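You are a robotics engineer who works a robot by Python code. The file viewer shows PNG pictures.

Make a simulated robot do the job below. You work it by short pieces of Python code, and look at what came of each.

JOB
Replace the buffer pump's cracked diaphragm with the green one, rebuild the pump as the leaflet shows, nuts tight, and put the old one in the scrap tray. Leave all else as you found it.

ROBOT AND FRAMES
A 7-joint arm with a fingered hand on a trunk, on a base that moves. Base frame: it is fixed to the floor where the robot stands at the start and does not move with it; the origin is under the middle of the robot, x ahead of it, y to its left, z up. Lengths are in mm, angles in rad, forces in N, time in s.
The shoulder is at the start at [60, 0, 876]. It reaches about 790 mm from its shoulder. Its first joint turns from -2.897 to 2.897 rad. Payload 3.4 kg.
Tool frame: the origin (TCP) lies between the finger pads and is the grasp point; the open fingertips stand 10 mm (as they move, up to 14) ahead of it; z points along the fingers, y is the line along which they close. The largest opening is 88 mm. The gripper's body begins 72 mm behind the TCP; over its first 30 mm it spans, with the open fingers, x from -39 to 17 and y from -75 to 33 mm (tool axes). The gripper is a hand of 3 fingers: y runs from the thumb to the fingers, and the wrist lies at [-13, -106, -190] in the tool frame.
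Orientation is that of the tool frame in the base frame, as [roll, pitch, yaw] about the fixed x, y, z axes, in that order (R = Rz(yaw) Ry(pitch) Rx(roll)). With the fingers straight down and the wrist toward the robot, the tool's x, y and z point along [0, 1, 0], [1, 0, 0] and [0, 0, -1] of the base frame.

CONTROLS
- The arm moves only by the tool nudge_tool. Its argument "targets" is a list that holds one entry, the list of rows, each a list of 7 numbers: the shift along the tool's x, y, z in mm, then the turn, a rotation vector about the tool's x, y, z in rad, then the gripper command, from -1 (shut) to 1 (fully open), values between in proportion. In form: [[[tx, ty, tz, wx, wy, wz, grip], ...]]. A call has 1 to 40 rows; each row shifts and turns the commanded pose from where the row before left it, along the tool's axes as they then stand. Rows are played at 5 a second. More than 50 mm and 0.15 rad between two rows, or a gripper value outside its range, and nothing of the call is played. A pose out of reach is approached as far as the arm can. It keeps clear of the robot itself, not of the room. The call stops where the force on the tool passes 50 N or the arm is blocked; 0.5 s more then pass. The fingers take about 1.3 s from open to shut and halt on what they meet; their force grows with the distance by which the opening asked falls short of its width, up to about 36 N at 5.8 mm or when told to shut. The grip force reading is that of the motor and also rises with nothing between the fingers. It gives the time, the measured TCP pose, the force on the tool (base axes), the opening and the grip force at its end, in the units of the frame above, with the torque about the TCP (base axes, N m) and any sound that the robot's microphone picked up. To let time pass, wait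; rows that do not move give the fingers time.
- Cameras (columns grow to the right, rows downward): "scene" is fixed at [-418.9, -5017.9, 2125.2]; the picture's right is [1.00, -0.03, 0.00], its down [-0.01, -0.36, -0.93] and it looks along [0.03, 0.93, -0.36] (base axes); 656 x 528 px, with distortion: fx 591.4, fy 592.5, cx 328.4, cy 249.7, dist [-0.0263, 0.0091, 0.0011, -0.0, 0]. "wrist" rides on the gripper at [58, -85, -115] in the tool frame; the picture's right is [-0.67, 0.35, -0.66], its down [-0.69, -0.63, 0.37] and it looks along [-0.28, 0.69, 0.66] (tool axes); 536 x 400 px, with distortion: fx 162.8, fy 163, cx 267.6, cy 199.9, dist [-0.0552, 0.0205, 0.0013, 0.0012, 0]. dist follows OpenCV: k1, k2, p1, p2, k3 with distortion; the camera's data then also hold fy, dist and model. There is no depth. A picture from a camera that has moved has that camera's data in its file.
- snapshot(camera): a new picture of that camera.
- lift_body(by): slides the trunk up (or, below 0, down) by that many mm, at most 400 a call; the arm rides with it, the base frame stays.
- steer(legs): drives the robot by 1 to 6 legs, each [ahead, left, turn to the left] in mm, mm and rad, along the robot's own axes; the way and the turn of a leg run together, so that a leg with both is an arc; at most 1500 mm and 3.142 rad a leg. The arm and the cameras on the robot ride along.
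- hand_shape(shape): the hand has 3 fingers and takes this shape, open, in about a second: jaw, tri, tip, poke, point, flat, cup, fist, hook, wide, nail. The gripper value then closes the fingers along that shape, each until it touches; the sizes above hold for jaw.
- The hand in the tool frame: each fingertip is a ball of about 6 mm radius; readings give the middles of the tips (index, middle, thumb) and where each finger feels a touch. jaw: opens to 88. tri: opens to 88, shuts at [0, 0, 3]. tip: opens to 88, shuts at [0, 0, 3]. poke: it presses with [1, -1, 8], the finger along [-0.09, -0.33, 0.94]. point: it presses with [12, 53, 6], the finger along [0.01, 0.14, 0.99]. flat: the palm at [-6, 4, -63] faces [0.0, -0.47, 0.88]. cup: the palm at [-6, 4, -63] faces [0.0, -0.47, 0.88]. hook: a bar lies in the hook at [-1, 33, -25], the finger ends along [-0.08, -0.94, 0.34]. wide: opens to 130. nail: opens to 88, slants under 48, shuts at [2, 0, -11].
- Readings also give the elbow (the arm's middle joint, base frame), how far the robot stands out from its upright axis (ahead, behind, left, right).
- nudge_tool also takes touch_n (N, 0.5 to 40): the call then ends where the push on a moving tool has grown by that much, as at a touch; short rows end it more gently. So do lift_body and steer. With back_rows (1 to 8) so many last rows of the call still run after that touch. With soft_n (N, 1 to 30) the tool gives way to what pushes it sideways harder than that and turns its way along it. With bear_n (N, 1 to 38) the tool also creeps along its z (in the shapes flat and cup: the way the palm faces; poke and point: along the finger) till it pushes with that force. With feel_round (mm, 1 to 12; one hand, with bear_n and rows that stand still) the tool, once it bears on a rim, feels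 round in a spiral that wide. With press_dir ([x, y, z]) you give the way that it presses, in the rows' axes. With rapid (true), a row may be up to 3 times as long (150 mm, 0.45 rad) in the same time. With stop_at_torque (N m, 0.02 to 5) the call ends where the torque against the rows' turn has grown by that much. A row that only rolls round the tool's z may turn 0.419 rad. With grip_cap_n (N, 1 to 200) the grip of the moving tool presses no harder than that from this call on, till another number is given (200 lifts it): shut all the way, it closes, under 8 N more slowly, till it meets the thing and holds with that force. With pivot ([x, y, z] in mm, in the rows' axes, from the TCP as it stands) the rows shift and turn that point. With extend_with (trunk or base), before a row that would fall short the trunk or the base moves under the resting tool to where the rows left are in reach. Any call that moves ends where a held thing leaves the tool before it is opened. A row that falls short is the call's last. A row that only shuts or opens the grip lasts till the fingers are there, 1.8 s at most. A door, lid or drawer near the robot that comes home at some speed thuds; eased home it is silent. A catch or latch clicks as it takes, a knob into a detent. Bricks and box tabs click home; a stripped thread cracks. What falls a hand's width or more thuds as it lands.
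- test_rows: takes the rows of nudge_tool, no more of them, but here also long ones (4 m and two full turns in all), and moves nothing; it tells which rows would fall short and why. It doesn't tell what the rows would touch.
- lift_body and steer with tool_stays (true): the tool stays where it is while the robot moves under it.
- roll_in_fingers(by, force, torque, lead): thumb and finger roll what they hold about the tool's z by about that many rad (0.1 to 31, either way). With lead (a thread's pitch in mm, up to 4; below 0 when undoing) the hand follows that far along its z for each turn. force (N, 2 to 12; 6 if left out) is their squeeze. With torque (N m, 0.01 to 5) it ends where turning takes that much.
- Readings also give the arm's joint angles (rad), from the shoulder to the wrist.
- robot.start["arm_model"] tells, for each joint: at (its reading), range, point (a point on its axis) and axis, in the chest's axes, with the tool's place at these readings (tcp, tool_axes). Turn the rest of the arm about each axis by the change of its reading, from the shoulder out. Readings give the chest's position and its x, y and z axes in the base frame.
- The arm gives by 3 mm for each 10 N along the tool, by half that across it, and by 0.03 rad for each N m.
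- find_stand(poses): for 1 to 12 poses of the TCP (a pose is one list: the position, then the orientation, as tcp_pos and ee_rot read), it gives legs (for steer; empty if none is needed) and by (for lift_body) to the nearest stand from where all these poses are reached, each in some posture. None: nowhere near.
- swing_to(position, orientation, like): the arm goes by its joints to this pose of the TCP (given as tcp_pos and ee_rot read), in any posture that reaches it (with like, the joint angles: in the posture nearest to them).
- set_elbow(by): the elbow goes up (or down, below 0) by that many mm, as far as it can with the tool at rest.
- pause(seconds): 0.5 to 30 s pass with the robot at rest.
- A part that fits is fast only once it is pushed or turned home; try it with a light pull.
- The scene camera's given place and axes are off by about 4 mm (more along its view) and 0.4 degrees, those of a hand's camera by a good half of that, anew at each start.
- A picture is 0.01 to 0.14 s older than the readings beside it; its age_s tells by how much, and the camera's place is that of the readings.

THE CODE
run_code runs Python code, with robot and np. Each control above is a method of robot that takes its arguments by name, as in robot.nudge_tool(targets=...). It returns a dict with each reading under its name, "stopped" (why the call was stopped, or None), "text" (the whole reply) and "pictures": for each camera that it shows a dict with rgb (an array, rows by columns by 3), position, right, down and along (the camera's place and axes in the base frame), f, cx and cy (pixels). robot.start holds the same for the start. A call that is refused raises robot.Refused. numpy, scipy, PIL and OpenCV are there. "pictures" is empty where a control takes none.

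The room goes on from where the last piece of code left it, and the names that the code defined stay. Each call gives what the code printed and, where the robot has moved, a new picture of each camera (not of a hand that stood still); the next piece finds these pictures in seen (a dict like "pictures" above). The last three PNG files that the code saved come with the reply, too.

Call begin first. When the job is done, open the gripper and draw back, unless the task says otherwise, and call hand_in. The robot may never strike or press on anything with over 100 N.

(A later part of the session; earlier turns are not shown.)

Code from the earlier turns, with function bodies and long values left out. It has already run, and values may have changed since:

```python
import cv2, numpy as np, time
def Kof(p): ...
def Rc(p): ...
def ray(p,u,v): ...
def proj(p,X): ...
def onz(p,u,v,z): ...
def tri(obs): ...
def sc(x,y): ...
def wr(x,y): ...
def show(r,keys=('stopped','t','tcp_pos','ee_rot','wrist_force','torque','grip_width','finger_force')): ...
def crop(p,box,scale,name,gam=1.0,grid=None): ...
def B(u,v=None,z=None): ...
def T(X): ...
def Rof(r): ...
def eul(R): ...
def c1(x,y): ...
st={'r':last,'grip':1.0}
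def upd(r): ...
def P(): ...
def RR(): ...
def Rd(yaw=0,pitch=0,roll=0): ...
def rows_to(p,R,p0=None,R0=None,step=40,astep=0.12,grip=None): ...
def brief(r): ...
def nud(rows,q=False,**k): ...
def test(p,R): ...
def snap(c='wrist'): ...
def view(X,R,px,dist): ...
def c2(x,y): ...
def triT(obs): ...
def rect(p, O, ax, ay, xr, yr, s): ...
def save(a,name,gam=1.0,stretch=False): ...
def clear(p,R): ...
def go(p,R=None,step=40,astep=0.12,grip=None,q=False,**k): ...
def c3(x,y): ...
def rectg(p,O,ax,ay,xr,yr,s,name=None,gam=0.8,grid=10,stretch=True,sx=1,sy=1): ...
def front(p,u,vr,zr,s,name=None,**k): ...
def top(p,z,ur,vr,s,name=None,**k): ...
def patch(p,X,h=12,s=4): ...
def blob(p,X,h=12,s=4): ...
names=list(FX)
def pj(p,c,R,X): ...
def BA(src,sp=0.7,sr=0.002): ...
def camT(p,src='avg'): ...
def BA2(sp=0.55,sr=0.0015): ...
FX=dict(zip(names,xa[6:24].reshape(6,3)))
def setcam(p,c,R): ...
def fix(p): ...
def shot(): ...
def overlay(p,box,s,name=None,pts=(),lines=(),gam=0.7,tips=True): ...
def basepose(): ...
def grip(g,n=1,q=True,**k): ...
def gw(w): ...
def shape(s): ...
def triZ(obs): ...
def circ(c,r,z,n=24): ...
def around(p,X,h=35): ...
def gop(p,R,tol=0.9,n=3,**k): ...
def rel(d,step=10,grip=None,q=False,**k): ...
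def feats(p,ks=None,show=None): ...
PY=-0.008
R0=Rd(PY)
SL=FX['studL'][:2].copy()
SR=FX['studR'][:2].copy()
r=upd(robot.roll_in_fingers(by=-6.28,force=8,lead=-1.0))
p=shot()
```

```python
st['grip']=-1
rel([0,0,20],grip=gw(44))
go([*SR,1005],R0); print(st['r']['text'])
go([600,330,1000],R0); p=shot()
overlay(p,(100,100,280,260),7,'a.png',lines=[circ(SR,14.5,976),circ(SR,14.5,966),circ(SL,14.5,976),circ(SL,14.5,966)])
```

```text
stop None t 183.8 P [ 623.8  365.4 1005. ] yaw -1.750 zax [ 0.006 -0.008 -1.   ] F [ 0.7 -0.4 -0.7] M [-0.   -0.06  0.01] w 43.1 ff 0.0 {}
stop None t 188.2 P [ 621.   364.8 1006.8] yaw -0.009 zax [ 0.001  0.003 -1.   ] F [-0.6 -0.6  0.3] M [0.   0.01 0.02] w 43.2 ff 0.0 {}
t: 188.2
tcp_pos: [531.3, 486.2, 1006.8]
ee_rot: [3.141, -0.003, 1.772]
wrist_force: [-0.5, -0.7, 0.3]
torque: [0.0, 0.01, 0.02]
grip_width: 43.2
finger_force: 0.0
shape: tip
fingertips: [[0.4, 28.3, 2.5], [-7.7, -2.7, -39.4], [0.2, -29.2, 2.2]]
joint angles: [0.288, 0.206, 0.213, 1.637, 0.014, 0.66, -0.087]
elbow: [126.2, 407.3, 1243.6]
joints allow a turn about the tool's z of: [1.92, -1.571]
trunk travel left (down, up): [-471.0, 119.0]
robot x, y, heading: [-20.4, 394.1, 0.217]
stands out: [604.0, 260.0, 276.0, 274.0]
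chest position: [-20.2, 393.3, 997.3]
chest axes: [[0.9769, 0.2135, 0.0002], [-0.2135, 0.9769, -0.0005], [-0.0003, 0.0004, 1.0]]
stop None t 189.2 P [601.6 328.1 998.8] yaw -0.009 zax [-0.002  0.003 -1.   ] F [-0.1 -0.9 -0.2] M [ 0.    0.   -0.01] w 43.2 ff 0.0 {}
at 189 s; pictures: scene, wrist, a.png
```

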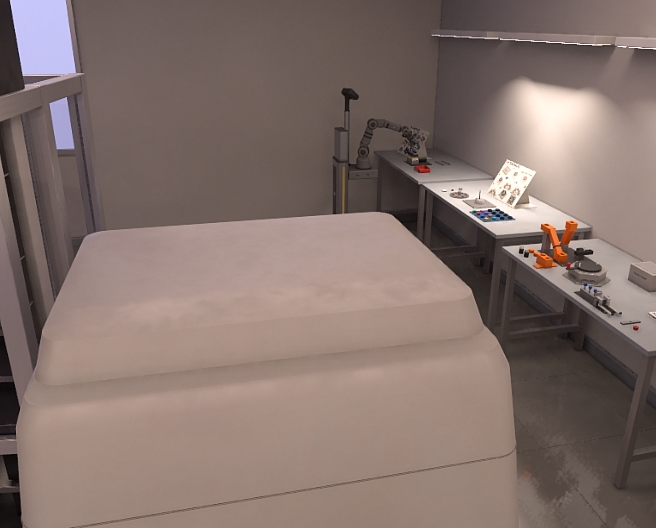

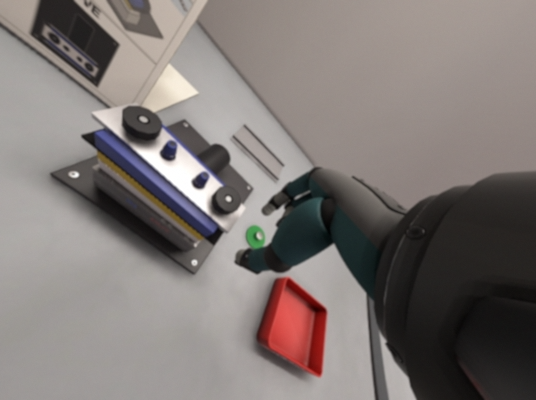

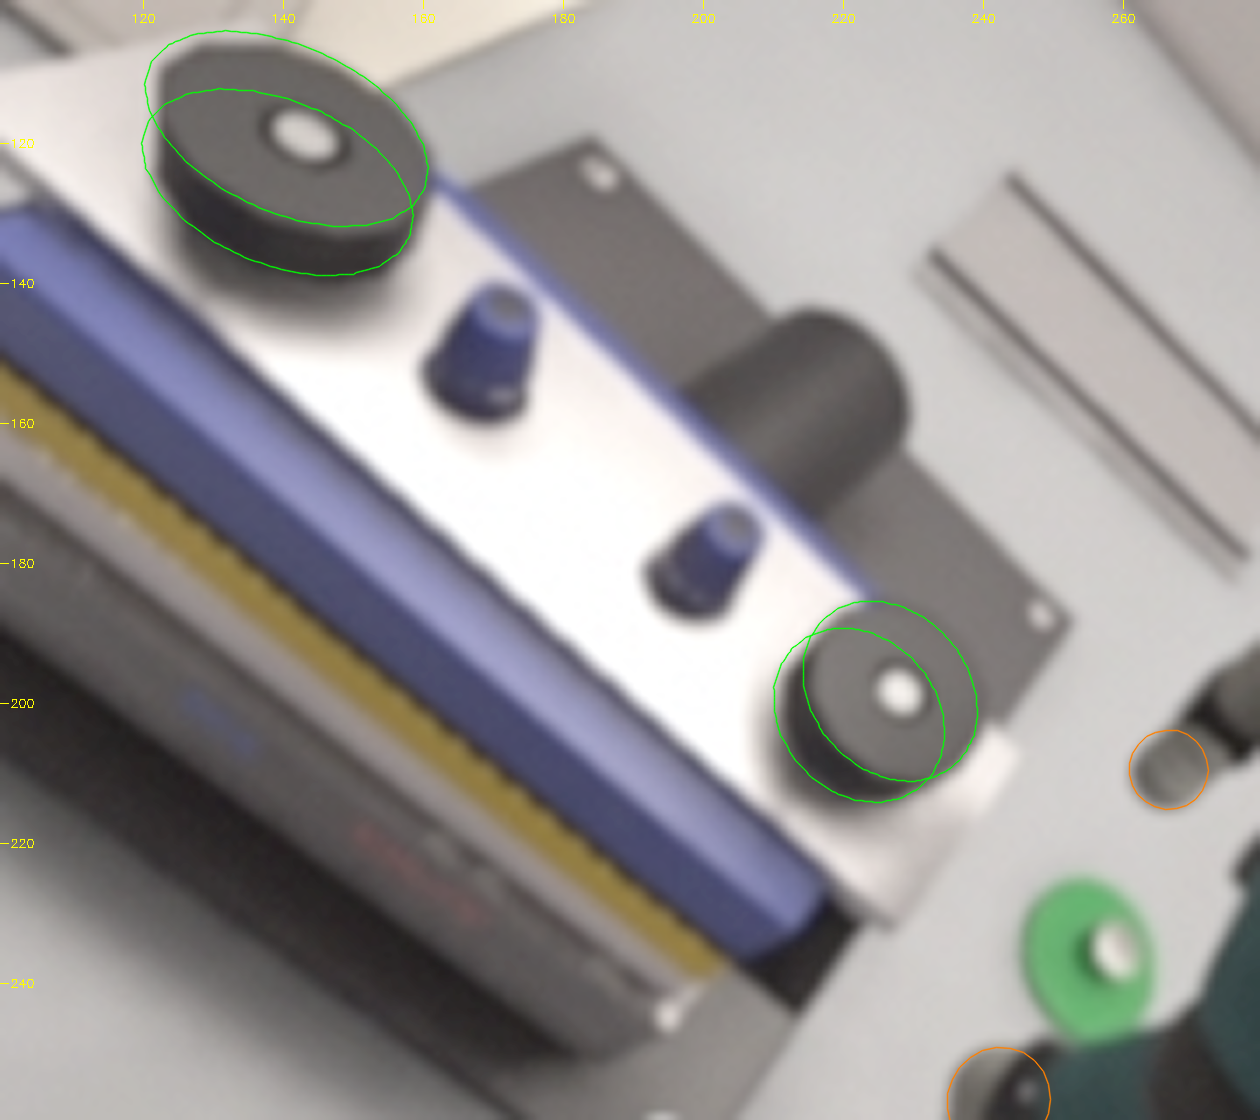

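```python
def turn_rows(d,g,lead=0,a=0.2):
    n=int(np.ceil(abs(d)/a)); return [[0,0,-lead*d/(2*np.pi)/n,0,0,-d/n,float(g)]]*n   # d>0: anticlockwise from above
def yaw(): R=RR(); return np.arctan2(R[1,1],R[0,1])
shape('tri');grip(gw(40),2)
go([*SR,1000],Rd(-1.0))
gop([*SR,985],Rd(-1.0))
go([*SR,974],Rd(-1.0),step=4,touch_n=3)
gop([*SR,973.5],Rd(-1.0),n=1)
grip(-1,3,q=False,grip_cap_n=12)
ps=[shot()]
for i in range(3):
    nud(turn_rows(0.6,-1,1.5,0.15)); ps.append(shot())
save(np.hstack([overlay(x,(220,190,290,270),5) for x in ps]),'a.png')
```

```text
stop None t 194.5 P [619.1 364.5 999.3] yaw -1.002 zax [-0.002  0.001 -1.   ] F [ 0.8  0.4 -0.9] M [ 0.02 -0.    0.  ] w 39.8 ff 0.0 {}
stop None t 196.8 P [620.6 365.4 985.9] yaw -0.995 zax [ 0.005 -0.006 -1.   ] F [0.6 0.2 0.3] M [-0.02  0.02 -0.02] w 39.8 ff 0.0 {}
stop None t 197.9 P [621.4 364.9 971.9] yaw -1.003 zax [-0.     0.004 -1.   ] F [-0.1  0.2 -0.1] M [ 0.04 -0.01 -0.02] w 39.8 ff 0.1 {}
stop None t 199.3 P [622.6 364.8 972.4] yaw -1.000 zax [-0.     0.002 -1.   ] F [-0.5 -0.1 -0.2] M [ 0.01  0.02 -0.03] w 39.8 ff 0.0 {}
stop None t 200.9 P [622.6 363.5 973.4] yaw -1.000 zax [-0.     0.002 -1.   ] F [-0.1 -2.2  0.5] M [-0.02 -0.01 -0.04] w 22.1 ff 9.1 {'touch': [[6.4, 13.7, 3.5], [-4.8, 14.3, 2.7], [1.4, -13.5, 1.9]]}
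[[7.7, 17.2, 3.3], [-6.9, 17.4, 2.8], [-0.1, -19.0, 2.3]] {'touch': [[6.4, 13.7, 3.5], [-4.8, 14.3, 2.7], [1.4, -13.5, 1.9]]}
stop None t 202.4 P [622.7 363.6 973.3] yaw -0.402 zax [-0.002 -0.003 -1.   ] F [-1.3 -1.2  0.8] M [-0.05 -0.01 -0.04] w 22.5 ff 11.1 {'touch': [[5.9, 13.6, 2.7], [-5.2, 13.5, 2.8], [0.4, -14.1, 1.9]]}
stop None t 203.9 P [622.8 363.3 973.4] yaw 0.203 zax [-0.003 -0.001 -1.   ] F [-0.8  0.4  1.4] M [ 0.03  0.01 -0.06] w 21.7 ff 8.3 {'touch': [[6.2, 13.3, 2.4], [-5.2, 13.4, 3.4], [1.2, -13.9, 1.4]]}
stop None t 205.3 P [622.7 363.4 973.4] yaw 0.797 zax [ 0.005 -0.002 -1.   ] F [1.5 0.4 3.1] M [-0.   -0.02 -0.03] w 21.0 ff 12.7 {'touch': [[6.3, 12.9, 3.4], [-5.4, 13.4, 4.0], [0.9, -14.2, 1.6]]}
at 205 s; pictures: scene, wrist, a.png
```

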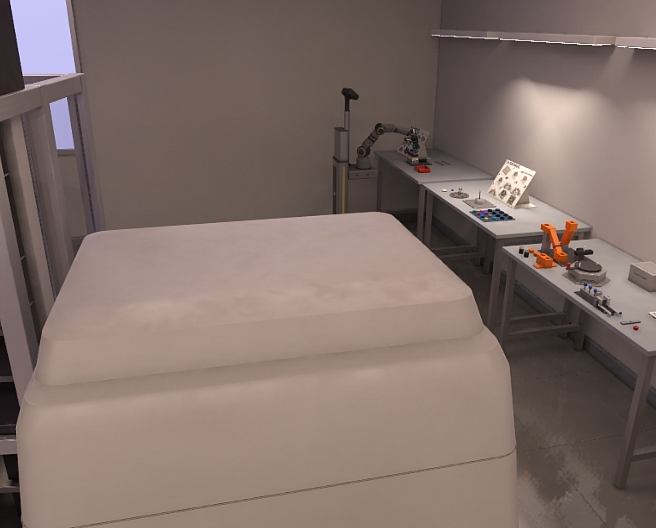

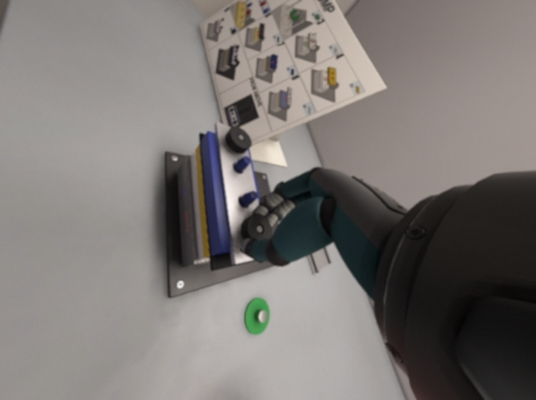

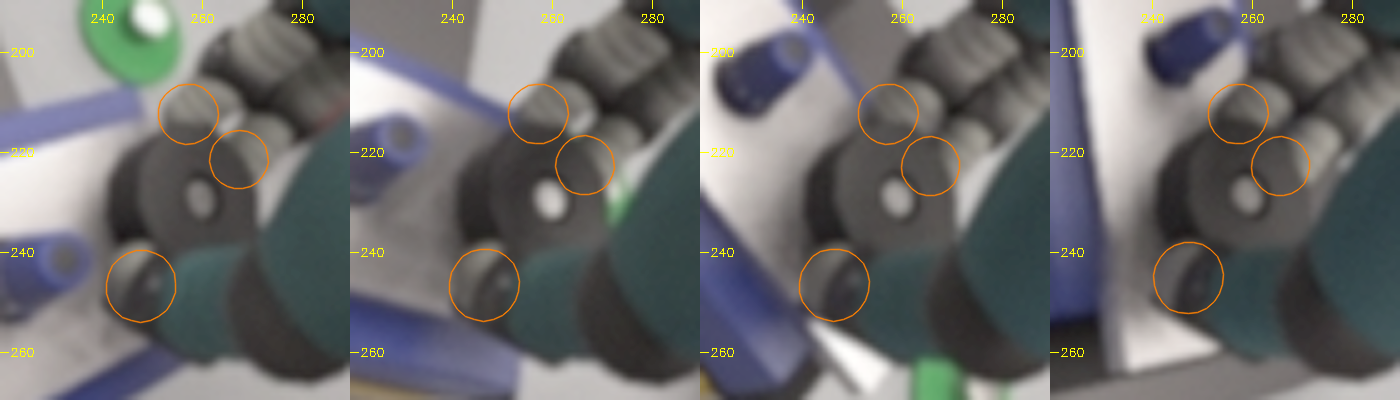

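```python
def stroke(c,z,y0,y1,lead,cap=12,wopen=38,release=True,**k):
    # opens, returns to y0, closes, turns to y1
    nud([[0,0,0,0,0,0,gw(wopen)]]*2,q=True)
    nud(turn_rows(y0-yaw(),gw(wopen),0,0.25),q=True)
    e=np.array([*c,z])-P()
    if np.linalg.norm(e)>1.2: go(P()+0.7*e,RR(),q=True)
    grip(-1,2,grip_cap_n=cap)
    f0=T(st['r']['wrist_force'])
    r=nud(turn_rows(y1-y0,-1,lead,0.2)+[[0,0,0,0,0,0,-1]]*(0 if k else 2),q=True,**k)
    print('z %.1f'%z,'f0',f0.round(1),end=' ');brief(r);return r
z=973.8
for i in range(4):
    stroke(SR,z,-1.0,0.8,2.0); z+=2*1.8/6.283
grip(gw(40),2); rel([0,0,25])
def sideview():
    go([560,370,1000],Rd(-0.3)); go([540,375,945],Rd(-0.3,0.35)); p=shot()
    a=front(p,621.8,(340,500),(950,1000),8,grid=5)
    go([560,370,1005],Rd(-0.3)); return p,a
p,a=sideview(); save(a,'a.png')
```

```text
z 973.8 f0 [ 0.9 -1.2 -0.5] stop None t 213.7 P [621.9 364.1 974.3] yaw 0.804 zax [ 0.001 -0.002 -1.   ] F [-0.2 -0.6  0.5] M [0.   0.02 0.  ] w 22.4 ff 8.2 {'touch': [[6.6, 13.3, 2.6], [-5.3, 12.6, 3.6], [1.3, -14.9, 2.6]]}
z 974.4 f0 [0.8 0.2 0.7] stop None t 221.4 P [620.5 365.6 974.8] yaw 0.798 zax [ 0.004  0.001 -1.   ] F [1.1 1.1 0. ] M [ 0.01 -0.03 -0.02] w 21.4 ff 12.0 {'touch': [[6.1, 14.0, 3.2], [-6.1, 14.7, 2.8], [-0.9, -14.0, 1.9]]}
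z 974.9 f0 [ 1.3 -1.1  0. ] stop None t 229.4 P [620.3 365.4 975.6] yaw 0.802 zax [ 0.    -0.001 -1.   ] F [1.8 3.  0.4] M [ 0.02 -0.   -0.03] w 20.1 ff 11.9 {'touch': [[4.7, 12.7, 3.9], [-7.9, 13.1, 4.2], [0.3, -13.8, 1.9]]}
z 975.5 f0 [-2.4  0.9 -0.4] stop None t 238.0 P [623.1 364.1 976.9] yaw 0.799 zax [-0.003  0.    -1.   ] F [ 0.5 -1.3 -3.1] M [-0.03  0.03 -0.04] w 21.3 ff 12.3 {'touch': [[7.2, 14.6, 2.7], [-5.6, 12.8, 4.8], [1.1, -14.6, 3.1]]}
stop None t 241.4 P [ 621.3  363.9 1003.1] yaw 0.799 zax [-0.001  0.002 -1.   ] F [ 0.9  0.3 -0.8] M [-0.04  0.05  0.03] w 38.4 ff 0.0 {}
stop None t 244.1 P [ 561.2  368.2 1000. ] yaw -0.300 zax [ 0.002 -0.003 -1.   ] F [ 0.6 -0.2  0. ] M [-0.01  0.03 -0.02] w 38.7 ff 0.1 {}
stop None t 245.5 P [537.8 376.1 944.7] yaw -0.296 zax [ 0.325 -0.101 -0.94 ] F [ 0.4 -0.9  0.1] M [-0.01  0.03  0.04] w 38.7 ff 0.1 {}
stop None t 246.9 P [ 560.8  370.7 1004.4] yaw -0.304 zax [ 0.    -0.001 -1.   ] F [-0.4 -0.4  0.5] M [ 0.03 -0.01 -0.01] w 38.7 ff 0.0 {}
at 247 s; pictures: scene, wrist, a.png
```

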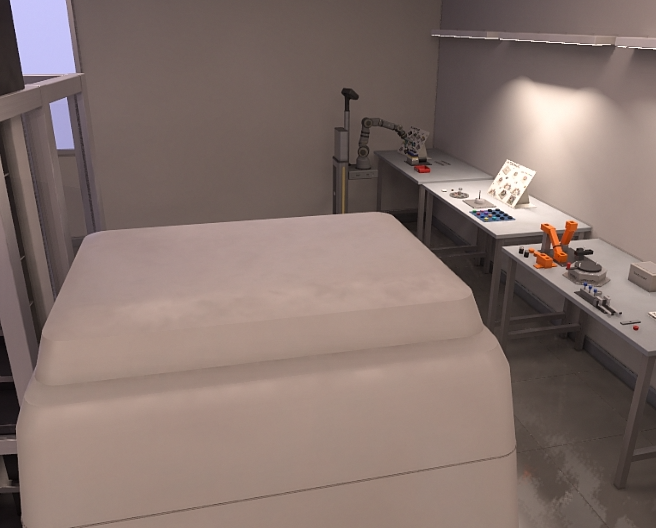

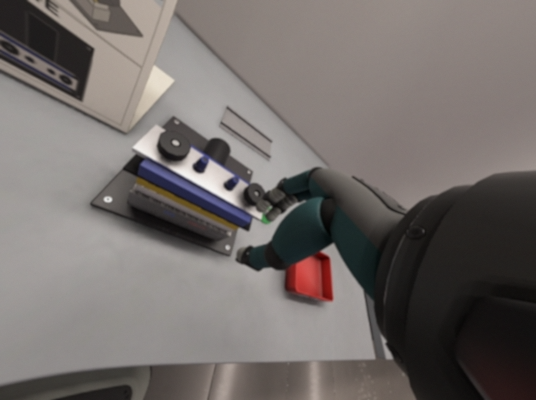

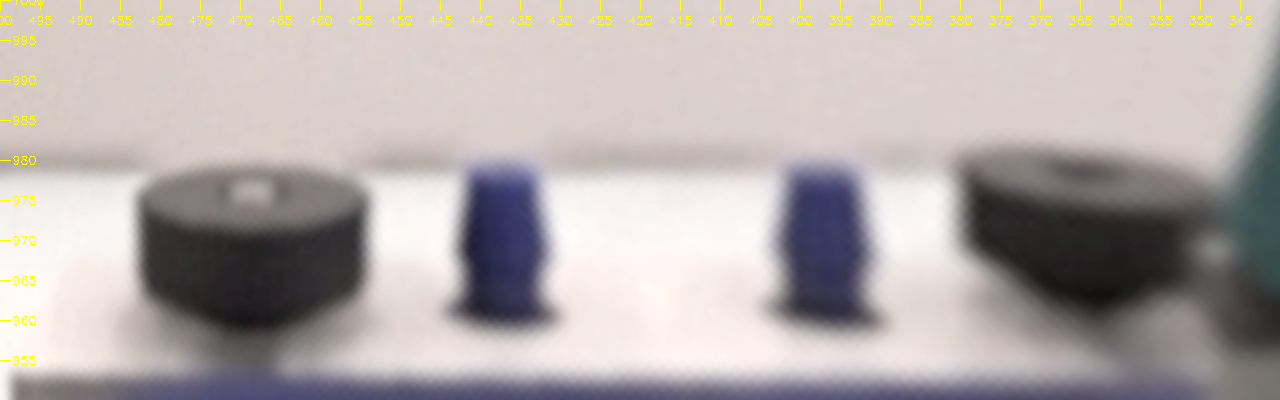

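```python
def mf(r): return T(r['mean force']) if 'mean force' in r else T(r['wrist_force'])
def pulltest(h=3.5):
    f0=mf(st['r'])
    r=nud([[0,0,-h/3,0,0,0,-1]]*3+[[0,0,0,0,0,0,-1]]*4,q=True)
    f=mf(r); d=f[2]-f0[2]
    free=f[2]>-1.5
    print('   pull',f.round(1),'P',P().round(1),'w',r['grip_width'],'FREE' if free else '')
    if not free: nud([[0,0,h/2,0,0,0,-1]]*2,q=True)
    return free
def undo(c,z,y0,y1,n,lead=1.75):
    for i in range(n):
        r=stroke(c,z,y0,y1,lead); z+=lead*(y1-y0)/6.283
        if r['stopped'] or r['grip_width']<15: print('problem');return z,None
        if pulltest(): return z,True
    return z,False
grip(gw(40),1)
go([*SR,1003],Rd(-1.0)); gop([*SR,990],Rd(-1.0),n=1); go([*SR,976],Rd(-1.0),step=4,touch_n=3)
z,free=undo(SR,975.8,-1.0,0.8,7)
p=shot();overlay(p,(200,180,300,280),7,'a.png',lines=[circ(SR,14,z+2),circ(SR,14,z-8)]);print(z)
```

```text
stop None t 249.1 P [ 620.9  363.8 1004. ] yaw -0.999 zax [-0.003  0.002 -1.   ] F [-0.3  0.3  0.7] M [ 0.01  0.02 -0.01] w 38.7 ff 0.0 {}
stop None t 250.8 P [621.1 365.4 989.8] yaw -0.998 zax [-0.003  0.001 -1.   ] F [-0.3 -0.4  0.3] M [ 0.02 -0.02  0.04] w 38.7 ff 0.2 {}
stop None t 252.3 P [621.3 364.  975.5] yaw -1.004 zax [ 0.005 -0.001 -1.   ] F [-0.8  0.1  0.4] M [-0.02 -0.03  0.  ] w 38.7 ff 0.2 {}
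z 975.8 f0 [-1.4  0.3  0.4] stop None t 258.1 P [622.2 364.6 976.6] yaw 0.799 zax [ 0.004 -0.    -1.   ] F [ 0.9 -1.6 -0.4] M [-0.01 -0.02 -0.04] w 21.0 ff 11.8 {'touch': [[6.0, 13.7, 3.9], [-5.9, 11.5, 2.4], [0.0, -13.6, 1.2]]}
   pull [ 2.9 -1.4 -4.8] P [623.  363.2 977.9] w 21.1 
z 976.3 f0 [-0.5  1.1  0.5] stop None t 268.5 P [621.8 364.5 976.2] yaw 0.797 zax [ 0.006  0.    -1.   ] F [-3.   0.2 -2.8] M [ 0.02  0.01 -0.05] w 21.8 ff 12.4 {'touch': [[5.6, 12.0, 3.1], [-6.1, 12.5, 2.5], [-1.3, -13.7, 1.0]]}
   pull [-3.4  0.3 -8.5] P [621.5 364.8 976.6] w 22.0 
z 976.8 f0 [ 0.2 -1.3 -0.7] stop None t 279.3 P [621.4 366.  978. ] yaw 0.801 zax [ 0.002 -0.004 -1.   ] F [-0.9 -1.2 -0.8] M [ 0.01 -0.01 -0.01] w 22.9 ff 8.2 {'touch': [[5.0, 13.1, 2.3], [-5.4, 13.5, 4.1], [0.7, -13.8, 1.9]]}
   pull [-0.8 -0.8 -0.6] P [622.7 365.3 980.3] w 21.7 FREE
977.3040585707463
at 281 s; pictures: scene, wrist, a.png
```

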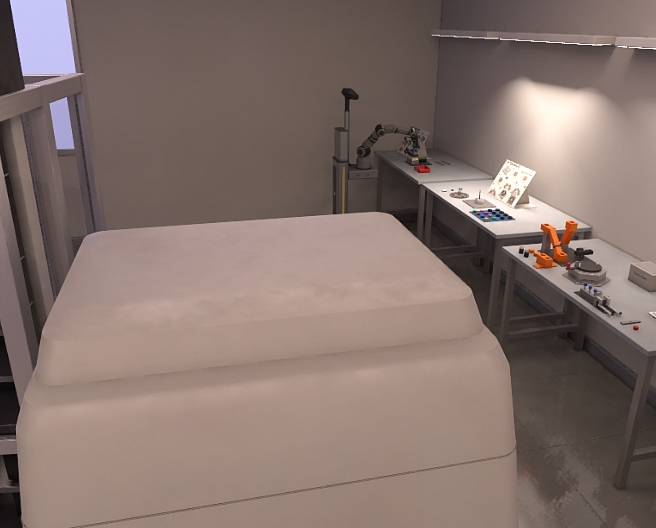

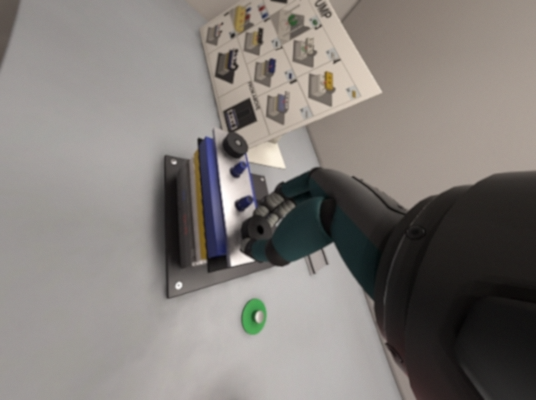

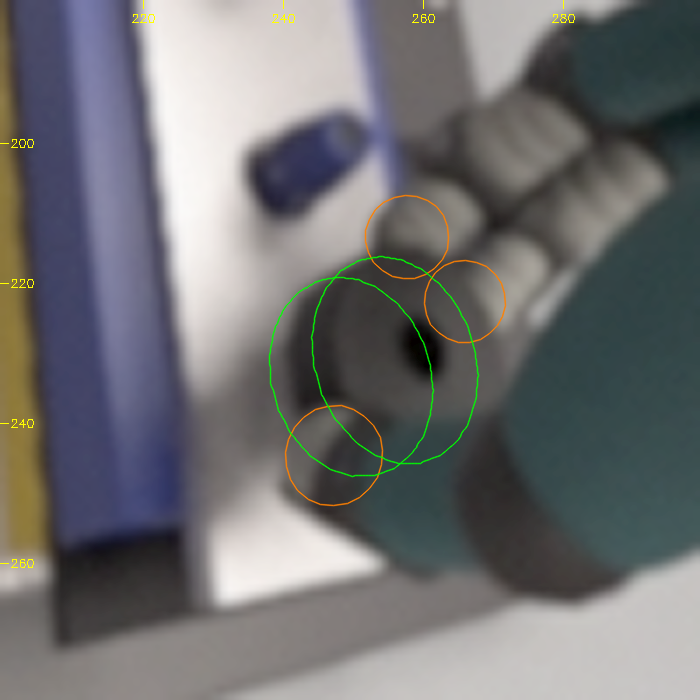

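```python
r=rel([0,0,22],step=2,touch_n=4)
p=shot();a=overlay(p,(200,180,300,280),6)
if not r['stopped']:
    rel([0,0,15])
    go([600,280,1015],Rd(0.2),step=30)
    go([595,262,900],Rd(0.2),step=30)
    gop([595,262,875],Rd(0.2),n=1,step=10)
    r=go([595,262,858],Rd(0.2),step=1.5,touch_n=1.5)
    p=shot();b=overlay(p,(200,180,300,280),6);save(np.hstack([a,b]),'a.png')
```

```text
stop None t 283.5 P [ 622.4  366.2 1003.4] yaw 0.801 zax [ 0.002 -0.004 -1.   ] F [ 0.8  0.3 -0.4] M [-0.02 -0.05 -0.02] w 21.1 ff 7.8 {'touch': [[4.6, 13.6, 2.7], [-6.9, 13.4, 3.6], [-1.4, -14.0, 3.3]]}
stop None t 284.5 P [ 620.2  366.  1018.7] yaw 0.801 zax [ 0.002 -0.004 -1.   ] F [-0.1 -0.4 -0.1] M [ 0.02 -0.01 -0.02] w 23.2 ff 7.9 {'touch': [[5.3, 13.6, 2.8], [-7.2, 13.5, 4.0], [0.5, -13.9, 1.8]]}
stop None t 286.4 P [ 600.8  279.3 1015.4] yaw 0.203 zax [ 0.004  0.002 -1.   ] F [ 0.1 -0.  -0.3] M [-0.02 -0.05  0.02] w 22.3 ff 8.6 {'touch': [[4.2, 13.9, 2.9], [-6.7, 13.0, 5.1], [1.9, -12.8, 3.0]]}
stop None t 287.8 P [595.  263.1 898.7] yaw 0.203 zax [ 0.003  0.002 -1.   ] F [ 0.5 -0.7  0.3] M [-0.02  0.    0.  ] w 21.3 ff 8.4 {'touch': [[4.8, 13.9, 3.0], [-7.0, 13.5, 4.5], [-0.4, -14.6, 3.1]]}
stop None t 289.7 P [595.2 261.7 874.9] yaw 0.204 zax [-0.006 -0.006 -1.   ] F [ 0.5  0.3 -0.3] M [-0.04  0.02  0.02] w 21.3 ff 8.2 {'touch': [[5.7, 13.8, 3.4], [-6.9, 12.5, 3.7], [0.8, -14.2, 2.8]]}
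stop stopped in row 12: the force on the tool changed by as much as was asked; the commanded pose now lies on the row's line, as far along as the tool got t 292.7 P [597.4 260.9 862. ] yaw 0.194 zax [ 0.005 -0.002 -1.   ] F [ 0.  -0.3  1.1] M [-0.05 -0.02  0.02] w 22.9 ff 8.5 {'touch': [[4.3, 12.9, 3.4], [-6.1, 13.1, 3.7], [-0.5, -14.2, 2.0]]}
STOPPED stopped in row 12: the force on the tool changed by as much as was asked; the commanded pose now lies on the row's line, as far along as the tool got
at 293 s; pictures: scene, wrist, a.png
```

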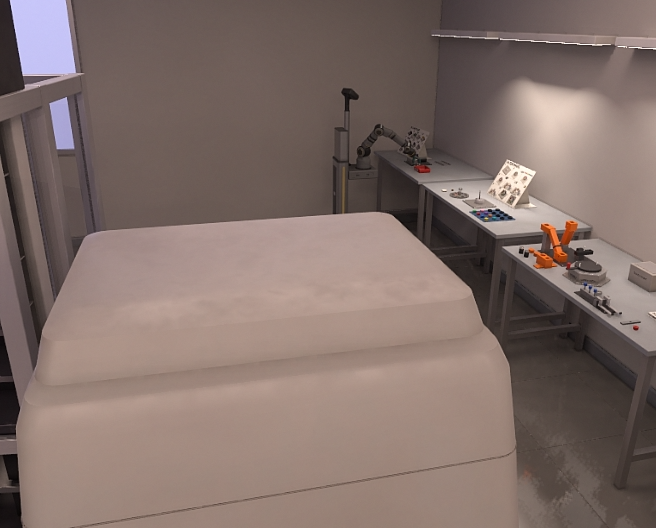

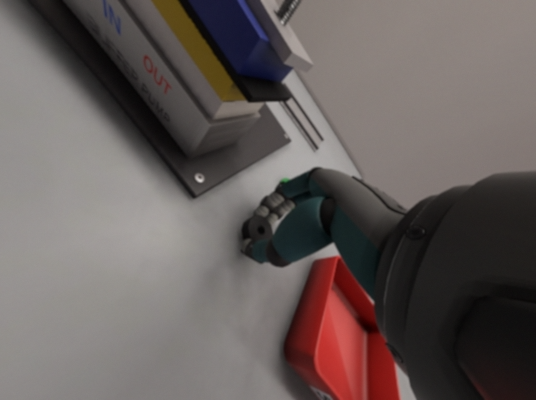

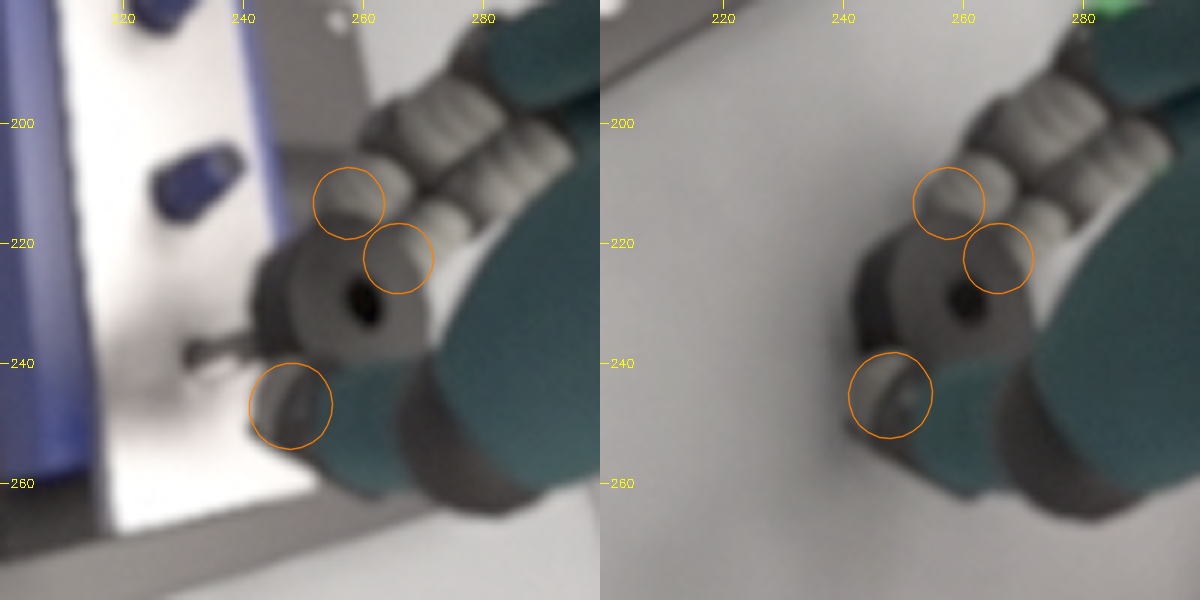

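```python
NUT1=P().copy()
grip(gw(42),3)
rel([0,0,40],step=10)
go([575,240,910],Rd(0.2)); p=shot(); a=top(p,865,(565,630),(230,295),8)
go([590,290,1020],Rd(0))
go([*SL,1010],Rd(-0.8)); gop([*SL,990],Rd(-0.8),n=1); go([*SL,973],Rd(-0.8),step=4,touch_n=3); gop([*SL,972.5],Rd(-0.8),n=1)
grip(-1,3,q=False,grip_cap_n=20)
for i in range(6):
    r=nud(turn_rows(0.1,-1,1.5,0.05))
p=shot();b=overlay(p,(210,190,290,270),6.5);save(np.hstack([a,b]),'a.png')
```

```text
stop None t 295.7 P [595.4 260.  900.7] yaw 0.194 zax [ 0.005 -0.002 -1.   ] F [ 0.5 -0.3 -0.7] M [ 0.02 -0.02  0.02] w 40.7 ff 0.0 {}
stop None t 296.6 P [574.8 242.2 909.2] yaw 0.204 zax [-0.003  0.    -1.   ] F [-0.4 -0.   0. ] M [0.03 0.01 0.01] w 40.7 ff 0.0 {}
stop None t 298.1 P [ 592.9  292.1 1020.7] yaw 0.001 zax [-0.003 -0.    -1.   ] F [-0.3 -0.8  0.4] M [-0.   -0.02  0.01] w 40.7 ff 0.0 {}
stop None t 300.8 P [ 621.4  463.2 1012.7] yaw -0.801 zax [ 0.003  0.002 -1.   ] F [-0.6  0.  -0.2] M [-0.01  0.    0.02] w 40.8 ff 0.1 {}
OFF by 6.170000184827554 t: 300.8
tcp_pos: [511.2, 582.6, 1012.7]
ee_rot: [3.141, -0.003, 0.98]
wrist_force: [-0.6, -0.1, -0.2]
torque: [-0.01, 0.0, 0.02]
grip_width: 40.8
finger_force: 0.1
shape: tri
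fingertips: [[6.5, 25.8, 4.1], [-6.3, 27.4, 2.7], [-0.6, -28.1, 2.0]]
joint angles: [0.077, 0.421, 0.534, 1.381, -0.86, 1.24
stop None t 302.2 P [622.8 468.8 989.8] yaw -0.801 zax [ 0.001  0.    -1.   ] F [-0.3  0.2 -0.5] M [-0.01  0.   -0.01] w 40.8 ff 0.1 {}
stop None t 303.8 P [619.8 470.9 972.6] yaw -0.801 zax [ 0.003  0.002 -1.   ] F [-0.2 -0.4  0.1] M [0. 0. 0.] w 40.8 ff 0.0 {}
stop None t 304.4 P [622.2 468.1 972.6] yaw -0.801 zax [ 0.     0.003 -1.   ] F [-0.1 -0.4 -0.6] M [ 0.    0.   -0.02] w 40.8 ff 0.1 {}
stop None t 306.2 P [622.4 467.9 972.8] yaw -0.802 zax [ 0.003  0.002 -1.   ] F [-1.3 -1.4 -0.6] M [ 0.    0.02 -0.01] w 18.8 ff 14.3 {'touch': [[6.7, 12.1, 4.0], [-6.1, 12.1, 3.5], [0.5, -15.4, 2.7]]}
[[7.7, 14.5, 4.2], [-8.2, 15.7, 3.4], [-1.4, -19.1, 3.4]] {'touch': [[6.7, 12.1, 4.0], [-6.1, 12.1, 3.5], [0.5, -15.4, 2.7]]}
stop None t 307.3 P [622.4 467.5 972.8] yaw -0.703 zax [ 0.003 -0.    -1.   ] F [-1.9 -1.1  0.1] M [ 0.02 -0.   -0.05] w 18.9 ff 20.2 {'touch': [[6.9, 12.2, 4.4], [-6.0, 11.8, 4.0], [1.2, -15.3, 2.6]]}
stop None t 308.2 P [622.2 468.6 972. ] yaw -0.607 zax [ 0.002 -0.    -1.   ] F [-2.7 -1.9  0.5] M [ 0.01  0.03 -0.07] w 18.6 ff 19.9 {'touch': [[6.1, 13.4, 3.8], [-6.0, 11.9, 3.1], [2.0, -14.8, 3.4]]}
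stop None t 309.3 P [622.4 468.9 972.3] yaw -0.502 zax [-0.    -0.002 -1.   ] F [-1.8 -1.3 -0.3] M [-0.03  0.02 -0.06] w 18.6 ff 19.9 {'touch': [[6.4, 13.4, 4.2], [-6.0, 11.4, 3.1], [1.2, -15.0, 3.1]]}
stop None t 310.1 P [622.6 468.9 972.2] yaw -0.407 zax [-0.002 -0.003 -1.   ] F [-3.4 -1.   0.8] M [0.06 0.02 0.  ] w 18.6 ff 20.1 {'touch': [[6.4, 13.3, 4.2], [-5.1, 12.2, 3.1], [0.9, -15.4, 3.4]]}
stop None t 311.0 P [622.6 469.  972.1] yaw -0.306 zax [-0.001 -0.007 -1.   ] F [-2.1 -1.3  1.2] M [-0.01  0.02 -0.06] w 18.6 ff 20.0 {'touch': [[6.6, 13.5, 3.6], [-6.2, 11.8, 3.3], [1.4, -15.5, 2.9]]}
stop None t 311.9 P [623.  468.1 973.1] yaw -0.204 zax [ 0.001 -0.005 -1.   ] F [-3.1 -1.5 -0.4] M [ 0.    0.02 -0.02] w 18.6 ff 20.2 {'touch': [[6.0, 11.7, 4.2], [-5.7, 12.1, 3.1], [2.0, -14.8, 2.7]]}
at 312 s; pictures: scene, wrist, a.png
```

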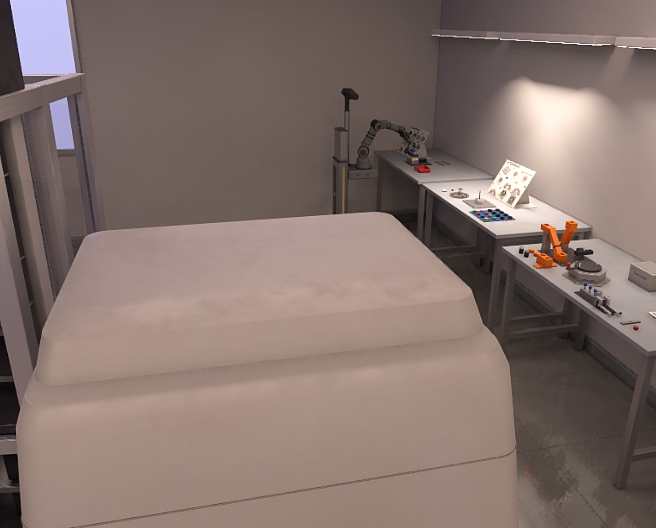

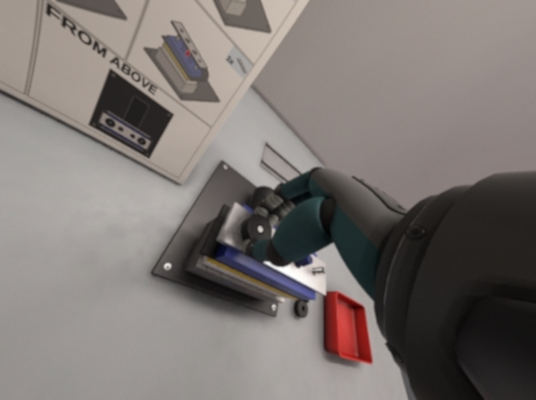

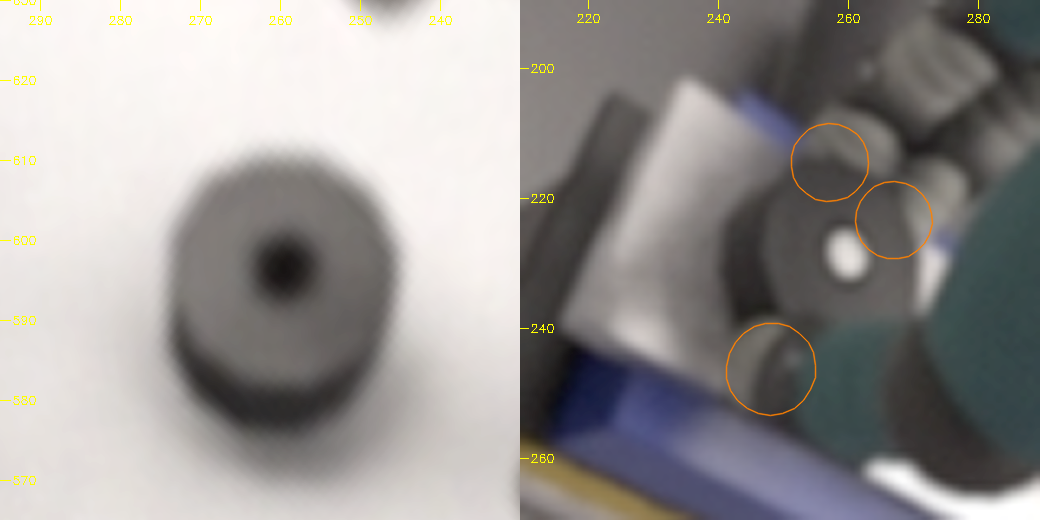

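```python
nud(turn_rows(1.2,-1,1.5),grip_cap_n=12)
z=973.3
for i in range(4):
    stroke(SL,z,-0.8,1.0,1.5); z+=1.5*1.8/6.283
z,free=undo(SL,z,-0.8,1.0,7,1.5)
p=shot();overlay(p,(200,180,300,280),7,'a.png');print(z,free)
```

```text
stop None t 313.8 P [623.4 468.4 973.4] yaw 1.000 zax [-0.001 -0.002 -1.   ] F [0.2 2.1 2.7] M [ 0.04  0.01 -0.05] w 18.6 ff 12.2 {'touch': [[7.4, 11.6, 4.0], [-6.2, 11.7, 2.9], [0.7, -15.0, 3.1]]}
z 973.3 f0 [1.4 2.3 0.4] stop None t 322.8 P [620.5 466.9 972.9] yaw 0.995 zax [ 0.004 -0.002 -1.   ] F [2.4 2.9 0.8] M [ 0.07 -0.04 -0.01] w 21.5 ff 11.9 {'touch': [[6.3, 14.0, 3.1], [-6.5, 13.6, 2.7], [-0.9, -13.6, 1.7]]}
z 973.7 f0 [ 0.2 -0.8  0.1] stop None t 331.9 P [623.1 468.4 973.9] yaw 1.008 zax [-0.001 -0.003 -1.   ] F [ 2.7 -2.3  0.1] M [-0.02 -0.03 -0.01] w 21.6 ff 11.6 {'touch': [[7.5, 12.0, 4.5], [-4.4, 13.2, 2.7], [0.1, -14.1, 1.3]]}
z 974.2 f0 [-0.1 -1.2 -0.3] stop None t 340.0 P [622.8 467.9 974.6] yaw 0.999 zax [-0.003  0.    -1.   ] F [0.6 1.6 0.7] M [-0.   -0.02 -0.05] w 22.6 ff 8.3 {'touch': [[6.6, 12.6, 2.3], [-5.5, 11.3, 2.8], [2.1, -14.9, 2.1]]}
z 974.6 f0 [1.1 0.6 0.1] stop None t 348.7 P [622.2 469.1 974.2] yaw 1.002 zax [ 0.004 -0.002 -1.   ] F [-4.8  1.3 -0.1] M [-0.   -0.02 -0.04] w 19.5 ff 11.8 {'touch': [[7.4, 10.3, 2.3], [-4.9, 12.5, 2.8], [-0.5, -15.3, 3.0]]}
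z 975.0 f0 [ 0.8  0.9 -0.4] stop None t 357.0 P [622.  468.3 974.2] yaw 0.996 zax [-0.    -0.002 -1.   ] F [-4.3  3.8  0.4] M [ 0.04 -0.02 -0.06] w 21.6 ff 12.0 {'touch': [[5.2, 13.8, 3.2], [-5.6, 13.1, 3.3], [1.3, -14.1, 2.2]]}
   pull [-5.   1.5 -5.9] P [622.5 469.  974.5] w 21.1 
z 975.4 f0 [-0.2 -1.3  0.3] stop None t 368.3 P [624.1 468.2 975.4] yaw 0.999 zax [ 0.001 -0.002 -1.   ] F [1.4 0.2 1.6] M [-0.   -0.02 -0.03] w 21.0 ff 12.2 {'touch': [[6.5, 12.8, 2.9], [-5.1, 12.0, 3.0], [-0.1, -14.9, 2.2]]}
   pull [ 0.6  1.4 -4.8] P [622.6 469.  976.4] w 19.9 
z 975.9 f0 [-0.8 -1.5 -0.9] stop None t 379.5 P [622.3 468.  975.9] yaw 1.001 zax [ 0.001 -0.001 -1.   ] F [2.8 0.  0.5] M [ 0.03 -0.07 -0.04] w 21.6 ff 12.2 {'touch': [[6.6, 13.1, 2.1], [-6.2, 13.4, 3.5], [1.3, -13.8, 1.8]]}
   pull [-0.3 -1.  -5.8] P [624.2 467.6 977. ] w 20.8 
z 976.3 f0 [-0.3  0.7  0.3] stop None t 389.3 P [621.4 468.1 976. ] yaw 1.003 zax [-0.001  0.    -1.   ] F [-0.2 -1.2 -1.8] M [-0.    0.03  0.  ] w 22.5 ff 9.0 {'touch': [[5.8, 12.9, 3.3], [-5.9, 12.8, 4.1], [-0.8, -14.2, 1.9]]}
   pull [-2.5  0.8 -8.9] P [622.7 467.5 976.2] w 21.9 
z 976.7 f0 [1.5 0.2 0.1] stop None t 399.8 P [620.9 468.3 975.8] yaw 0.999 zax [-0.004 -0.001 -1.   ] F [1.2 1.1 0.7] M [ 0.02  0.03 -0.05] w 21.9 ff 8.4 {'touch': [[5.2, 14.0, 4.5], [-6.5, 14.3, 2.7], [0.4, -12.8, 2.2]]}
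   pull [ 0.2  0.3 -4.7] P [622.4 467.2 977.2] w 21.3 
z 977.2 f0 [ 0.1 -0.6 -0.5] stop None t 409.9 P [622.3 466.2 977.4] yaw 1.001 zax [ 0.002  0.001 -1.   ] F [ 2.4 -1.3  0.2] M [ 0.02 -0.04  0.02] w 22.8 ff 11.8 {'touch': [[7.5, 14.4, 2.6], [-5.2, 13.3, 3.3], [0.1, -13.2, 1.8]]}
   pull [ 2.9 -1.2 -1.3] P [622.3 468.5 979.7] w 22.2 FREE
977.5973102021323 True
at 411 s; pictures: scene, wrist, a.png
```

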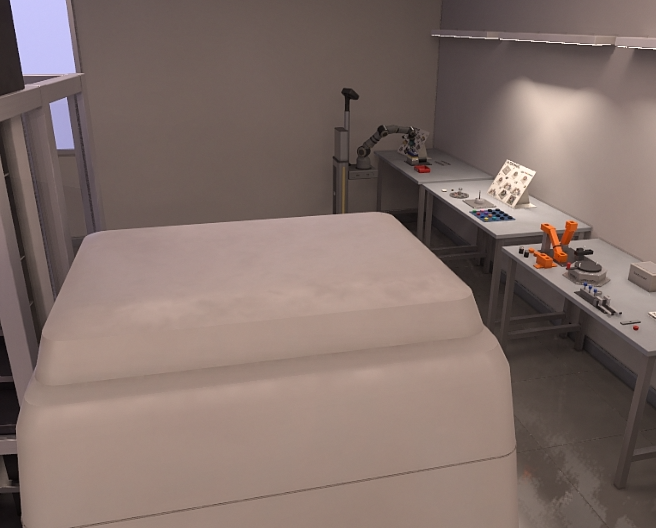

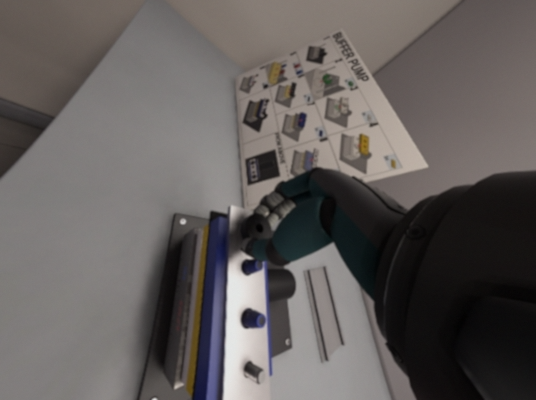

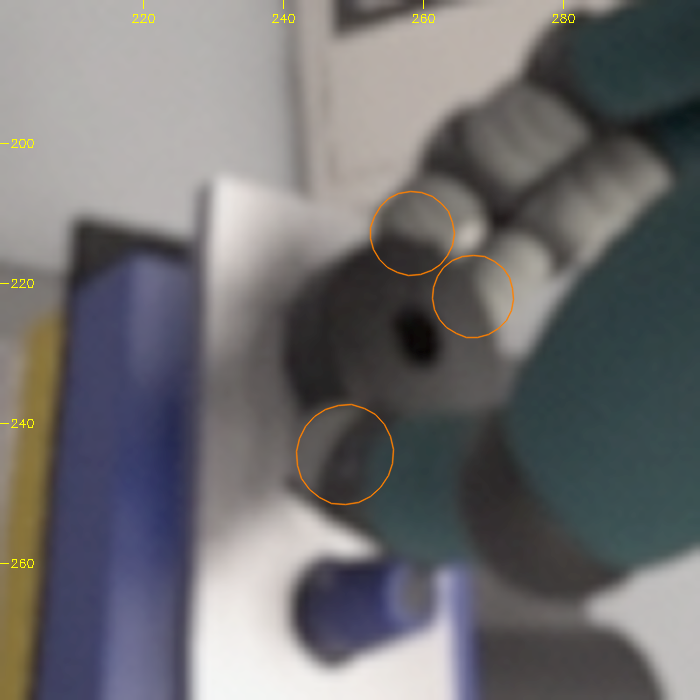

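```python
r=rel([0,0,22],step=2,touch_n=4)
if not r['stopped']:
    rel([0,0,20])
    go([600,260,1020],Rd(0.2),step=30)
    go([597,215,900],Rd(0.2),step=30)
    gop([597,215,875],Rd(0.2),n=1,step=10)
    r=go([597,215,858],Rd(0.2),step=1.5,touch_n=1.5)
    p=shot();b=overlay(p,(200,180,300,280),6)
    print(r['stopped'],P())
    if r['stopped'] and P()[2]<865:
        NUT2=P().copy(); grip(gw(42),3); rel([0,0,40],step=10)
        go([575,215,915],Rd(0.2)); NP=shot(); top(NP,865,(565,630),(185,295),8,'a.png')
        go([560,280,1010],Rd(0))
        p,a=sideview(); save(a,'b.png'); ST=p
```

```text
stop None t 414.1 P [ 621.6  468.  1000.8] yaw 0.997 zax [ 0.001 -0.001 -1.   ] F [-0.8 -0.1 -0.1] M [-0.03 -0.03 -0.03] w 22.5 ff 8.7 {'touch': [[7.0, 14.1, 3.0], [-4.6, 12.7, 2.2], [0.5, -13.0, 0.9]]}
stop None t 415.0 P [ 622.5  466.9 1021.6] yaw 0.997 zax [ 0.001 -0.001 -1.   ] F [ 0.3 -0.6  0. ] M [-0.03  0.05  0.02] w 22.5 ff 8.4 {'touch': [[7.5, 13.5, 3.4], [-5.2, 13.3, 2.6], [0.7, -12.8, 1.8]]}
stop None t 417.1 P [ 597.6  262.  1018.5] yaw 0.205 zax [-0.005  0.    -1.   ] F [ 0.2 -0.   0.2] M [ 0.02 -0.   -0.01] w 22.5 ff 8.3 {'touch': [[7.0, 13.7, 3.1], [-4.7, 12.9, 2.5], [0.5, -12.6, 1.6]]}
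stop None t 418.6 P [599.3 215.  902.2] yaw 0.195 zax [ 0.003  0.001 -1.   ] F [0.2 0.3 0.6] M [-0.01  0.02 -0.03] w 22.3 ff 8.3 {'touch': [[6.7, 14.0, 3.1], [-5.5, 13.0, 2.9], [1.2, -12.7, 1.7]]}
stop None t 420.3 P [597.1 215.2 874.5] yaw 0.204 zax [-0.003  0.    -1.   ] F [-0.4  1.   0.6] M [-0.01  0.02 -0.02] w 22.3 ff 8.5 {'touch': [[6.9, 14.4, 3.1], [-5.0, 12.7, 2.6], [1.1, -13.3, 2.3]]}
stop stopped in row 12: the force on the tool changed by as much as was asked; the commanded pose now lies on the row's line, as far along as the tool got t 423.1 P [597.  213.1 862.2] yaw 0.196 zax [ 0.005 -0.001 -1.   ] F [0.9 0.1 0.9] M [ 0.02 -0.01  0.02] w 22.9 ff 9.1 {'touch': [[7.7, 14.5, 3.3], [-4.4, 12.3, 2.5], [1.0, -12.5, 2.0]]}
STOPPED stopped in row 12: the force on the tool changed by as much as was asked; the commanded pose now lies on the row's line, as far along as the tool got
stopped in row 12: the force on the tool changed by as much as was asked; the commanded pose now lies on the row's line, as far along as the tool got [597.044 213.122 862.2  ]
stop None t 426.2 P [596.  216.4 900.7] yaw 0.196 zax [ 0.003 -0.001 -1.   ] F [-1.1  0.3  0.6] M [0.02 0.01 0.02] w 41.1 ff 0.1 {}
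stop None t 427.0 P [578.3 212.4 914.9] yaw 0.196 zax [ 0.005 -0.001 -1.   ] F [-0.  -0.2  1.1] M [-0.03 -0.03  0.01] w 41.1 ff 0.1 {}
OFF by 4.179758241768929 t: 427.0
tcp_pos: [521.3, 328.3, 914.9]
ee_rot: [3.137, 0.002, 1.977]
wrist_force: [0.0, -0.2, 1.1]
torque: [-0.02, -0.03, 0.01]
grip_width: 41.1
finger_force: 0.1
shape: tri
fingertips: [[7.2, 26.2, 3.3], [-7.2, 27.3, 2.5], [-0.3, -28.3, 2.7]]
joint angles: [1.229, 0.499, 0.855, 1.73, 0.08, 0.559, 
stop None t 428.2 P [ 557.8  280.  1013.1] yaw 0.008 zax [-0.008  0.001 -1.   ] F [-0.6  0.2 -0.4] M [0.   0.02 0.03] w 41.1 ff 0.0 {}
stop None t 429.6 P [559.9 372.5 999.5] yaw -0.302 zax [ 0.007 -0.    -1.   ] F [0.6 0.2 0.2] M [ 0.02 -0.    0.04] w 41.1 ff 0.0 {}
stop None t 430.8 P [539.9 376.8 945.4] yaw -0.300 zax [ 0.321 -0.101 -0.942] F [-0.  -0.2  0. ] M [-0.02  0.01 -0.01] w 41.1 ff 0.2 {}
stop None t 432.0 P [ 558.2  368.4 1002.8] yaw -0.300 zax [ 0.003 -0.003 -1.   ] F [-0.1  0.3 -0.5] M [-0.   -0.02  0.02] w 41.1 ff 0.0 {}
at 432 s; pictures: scene, wrist, a.png, b.png
```

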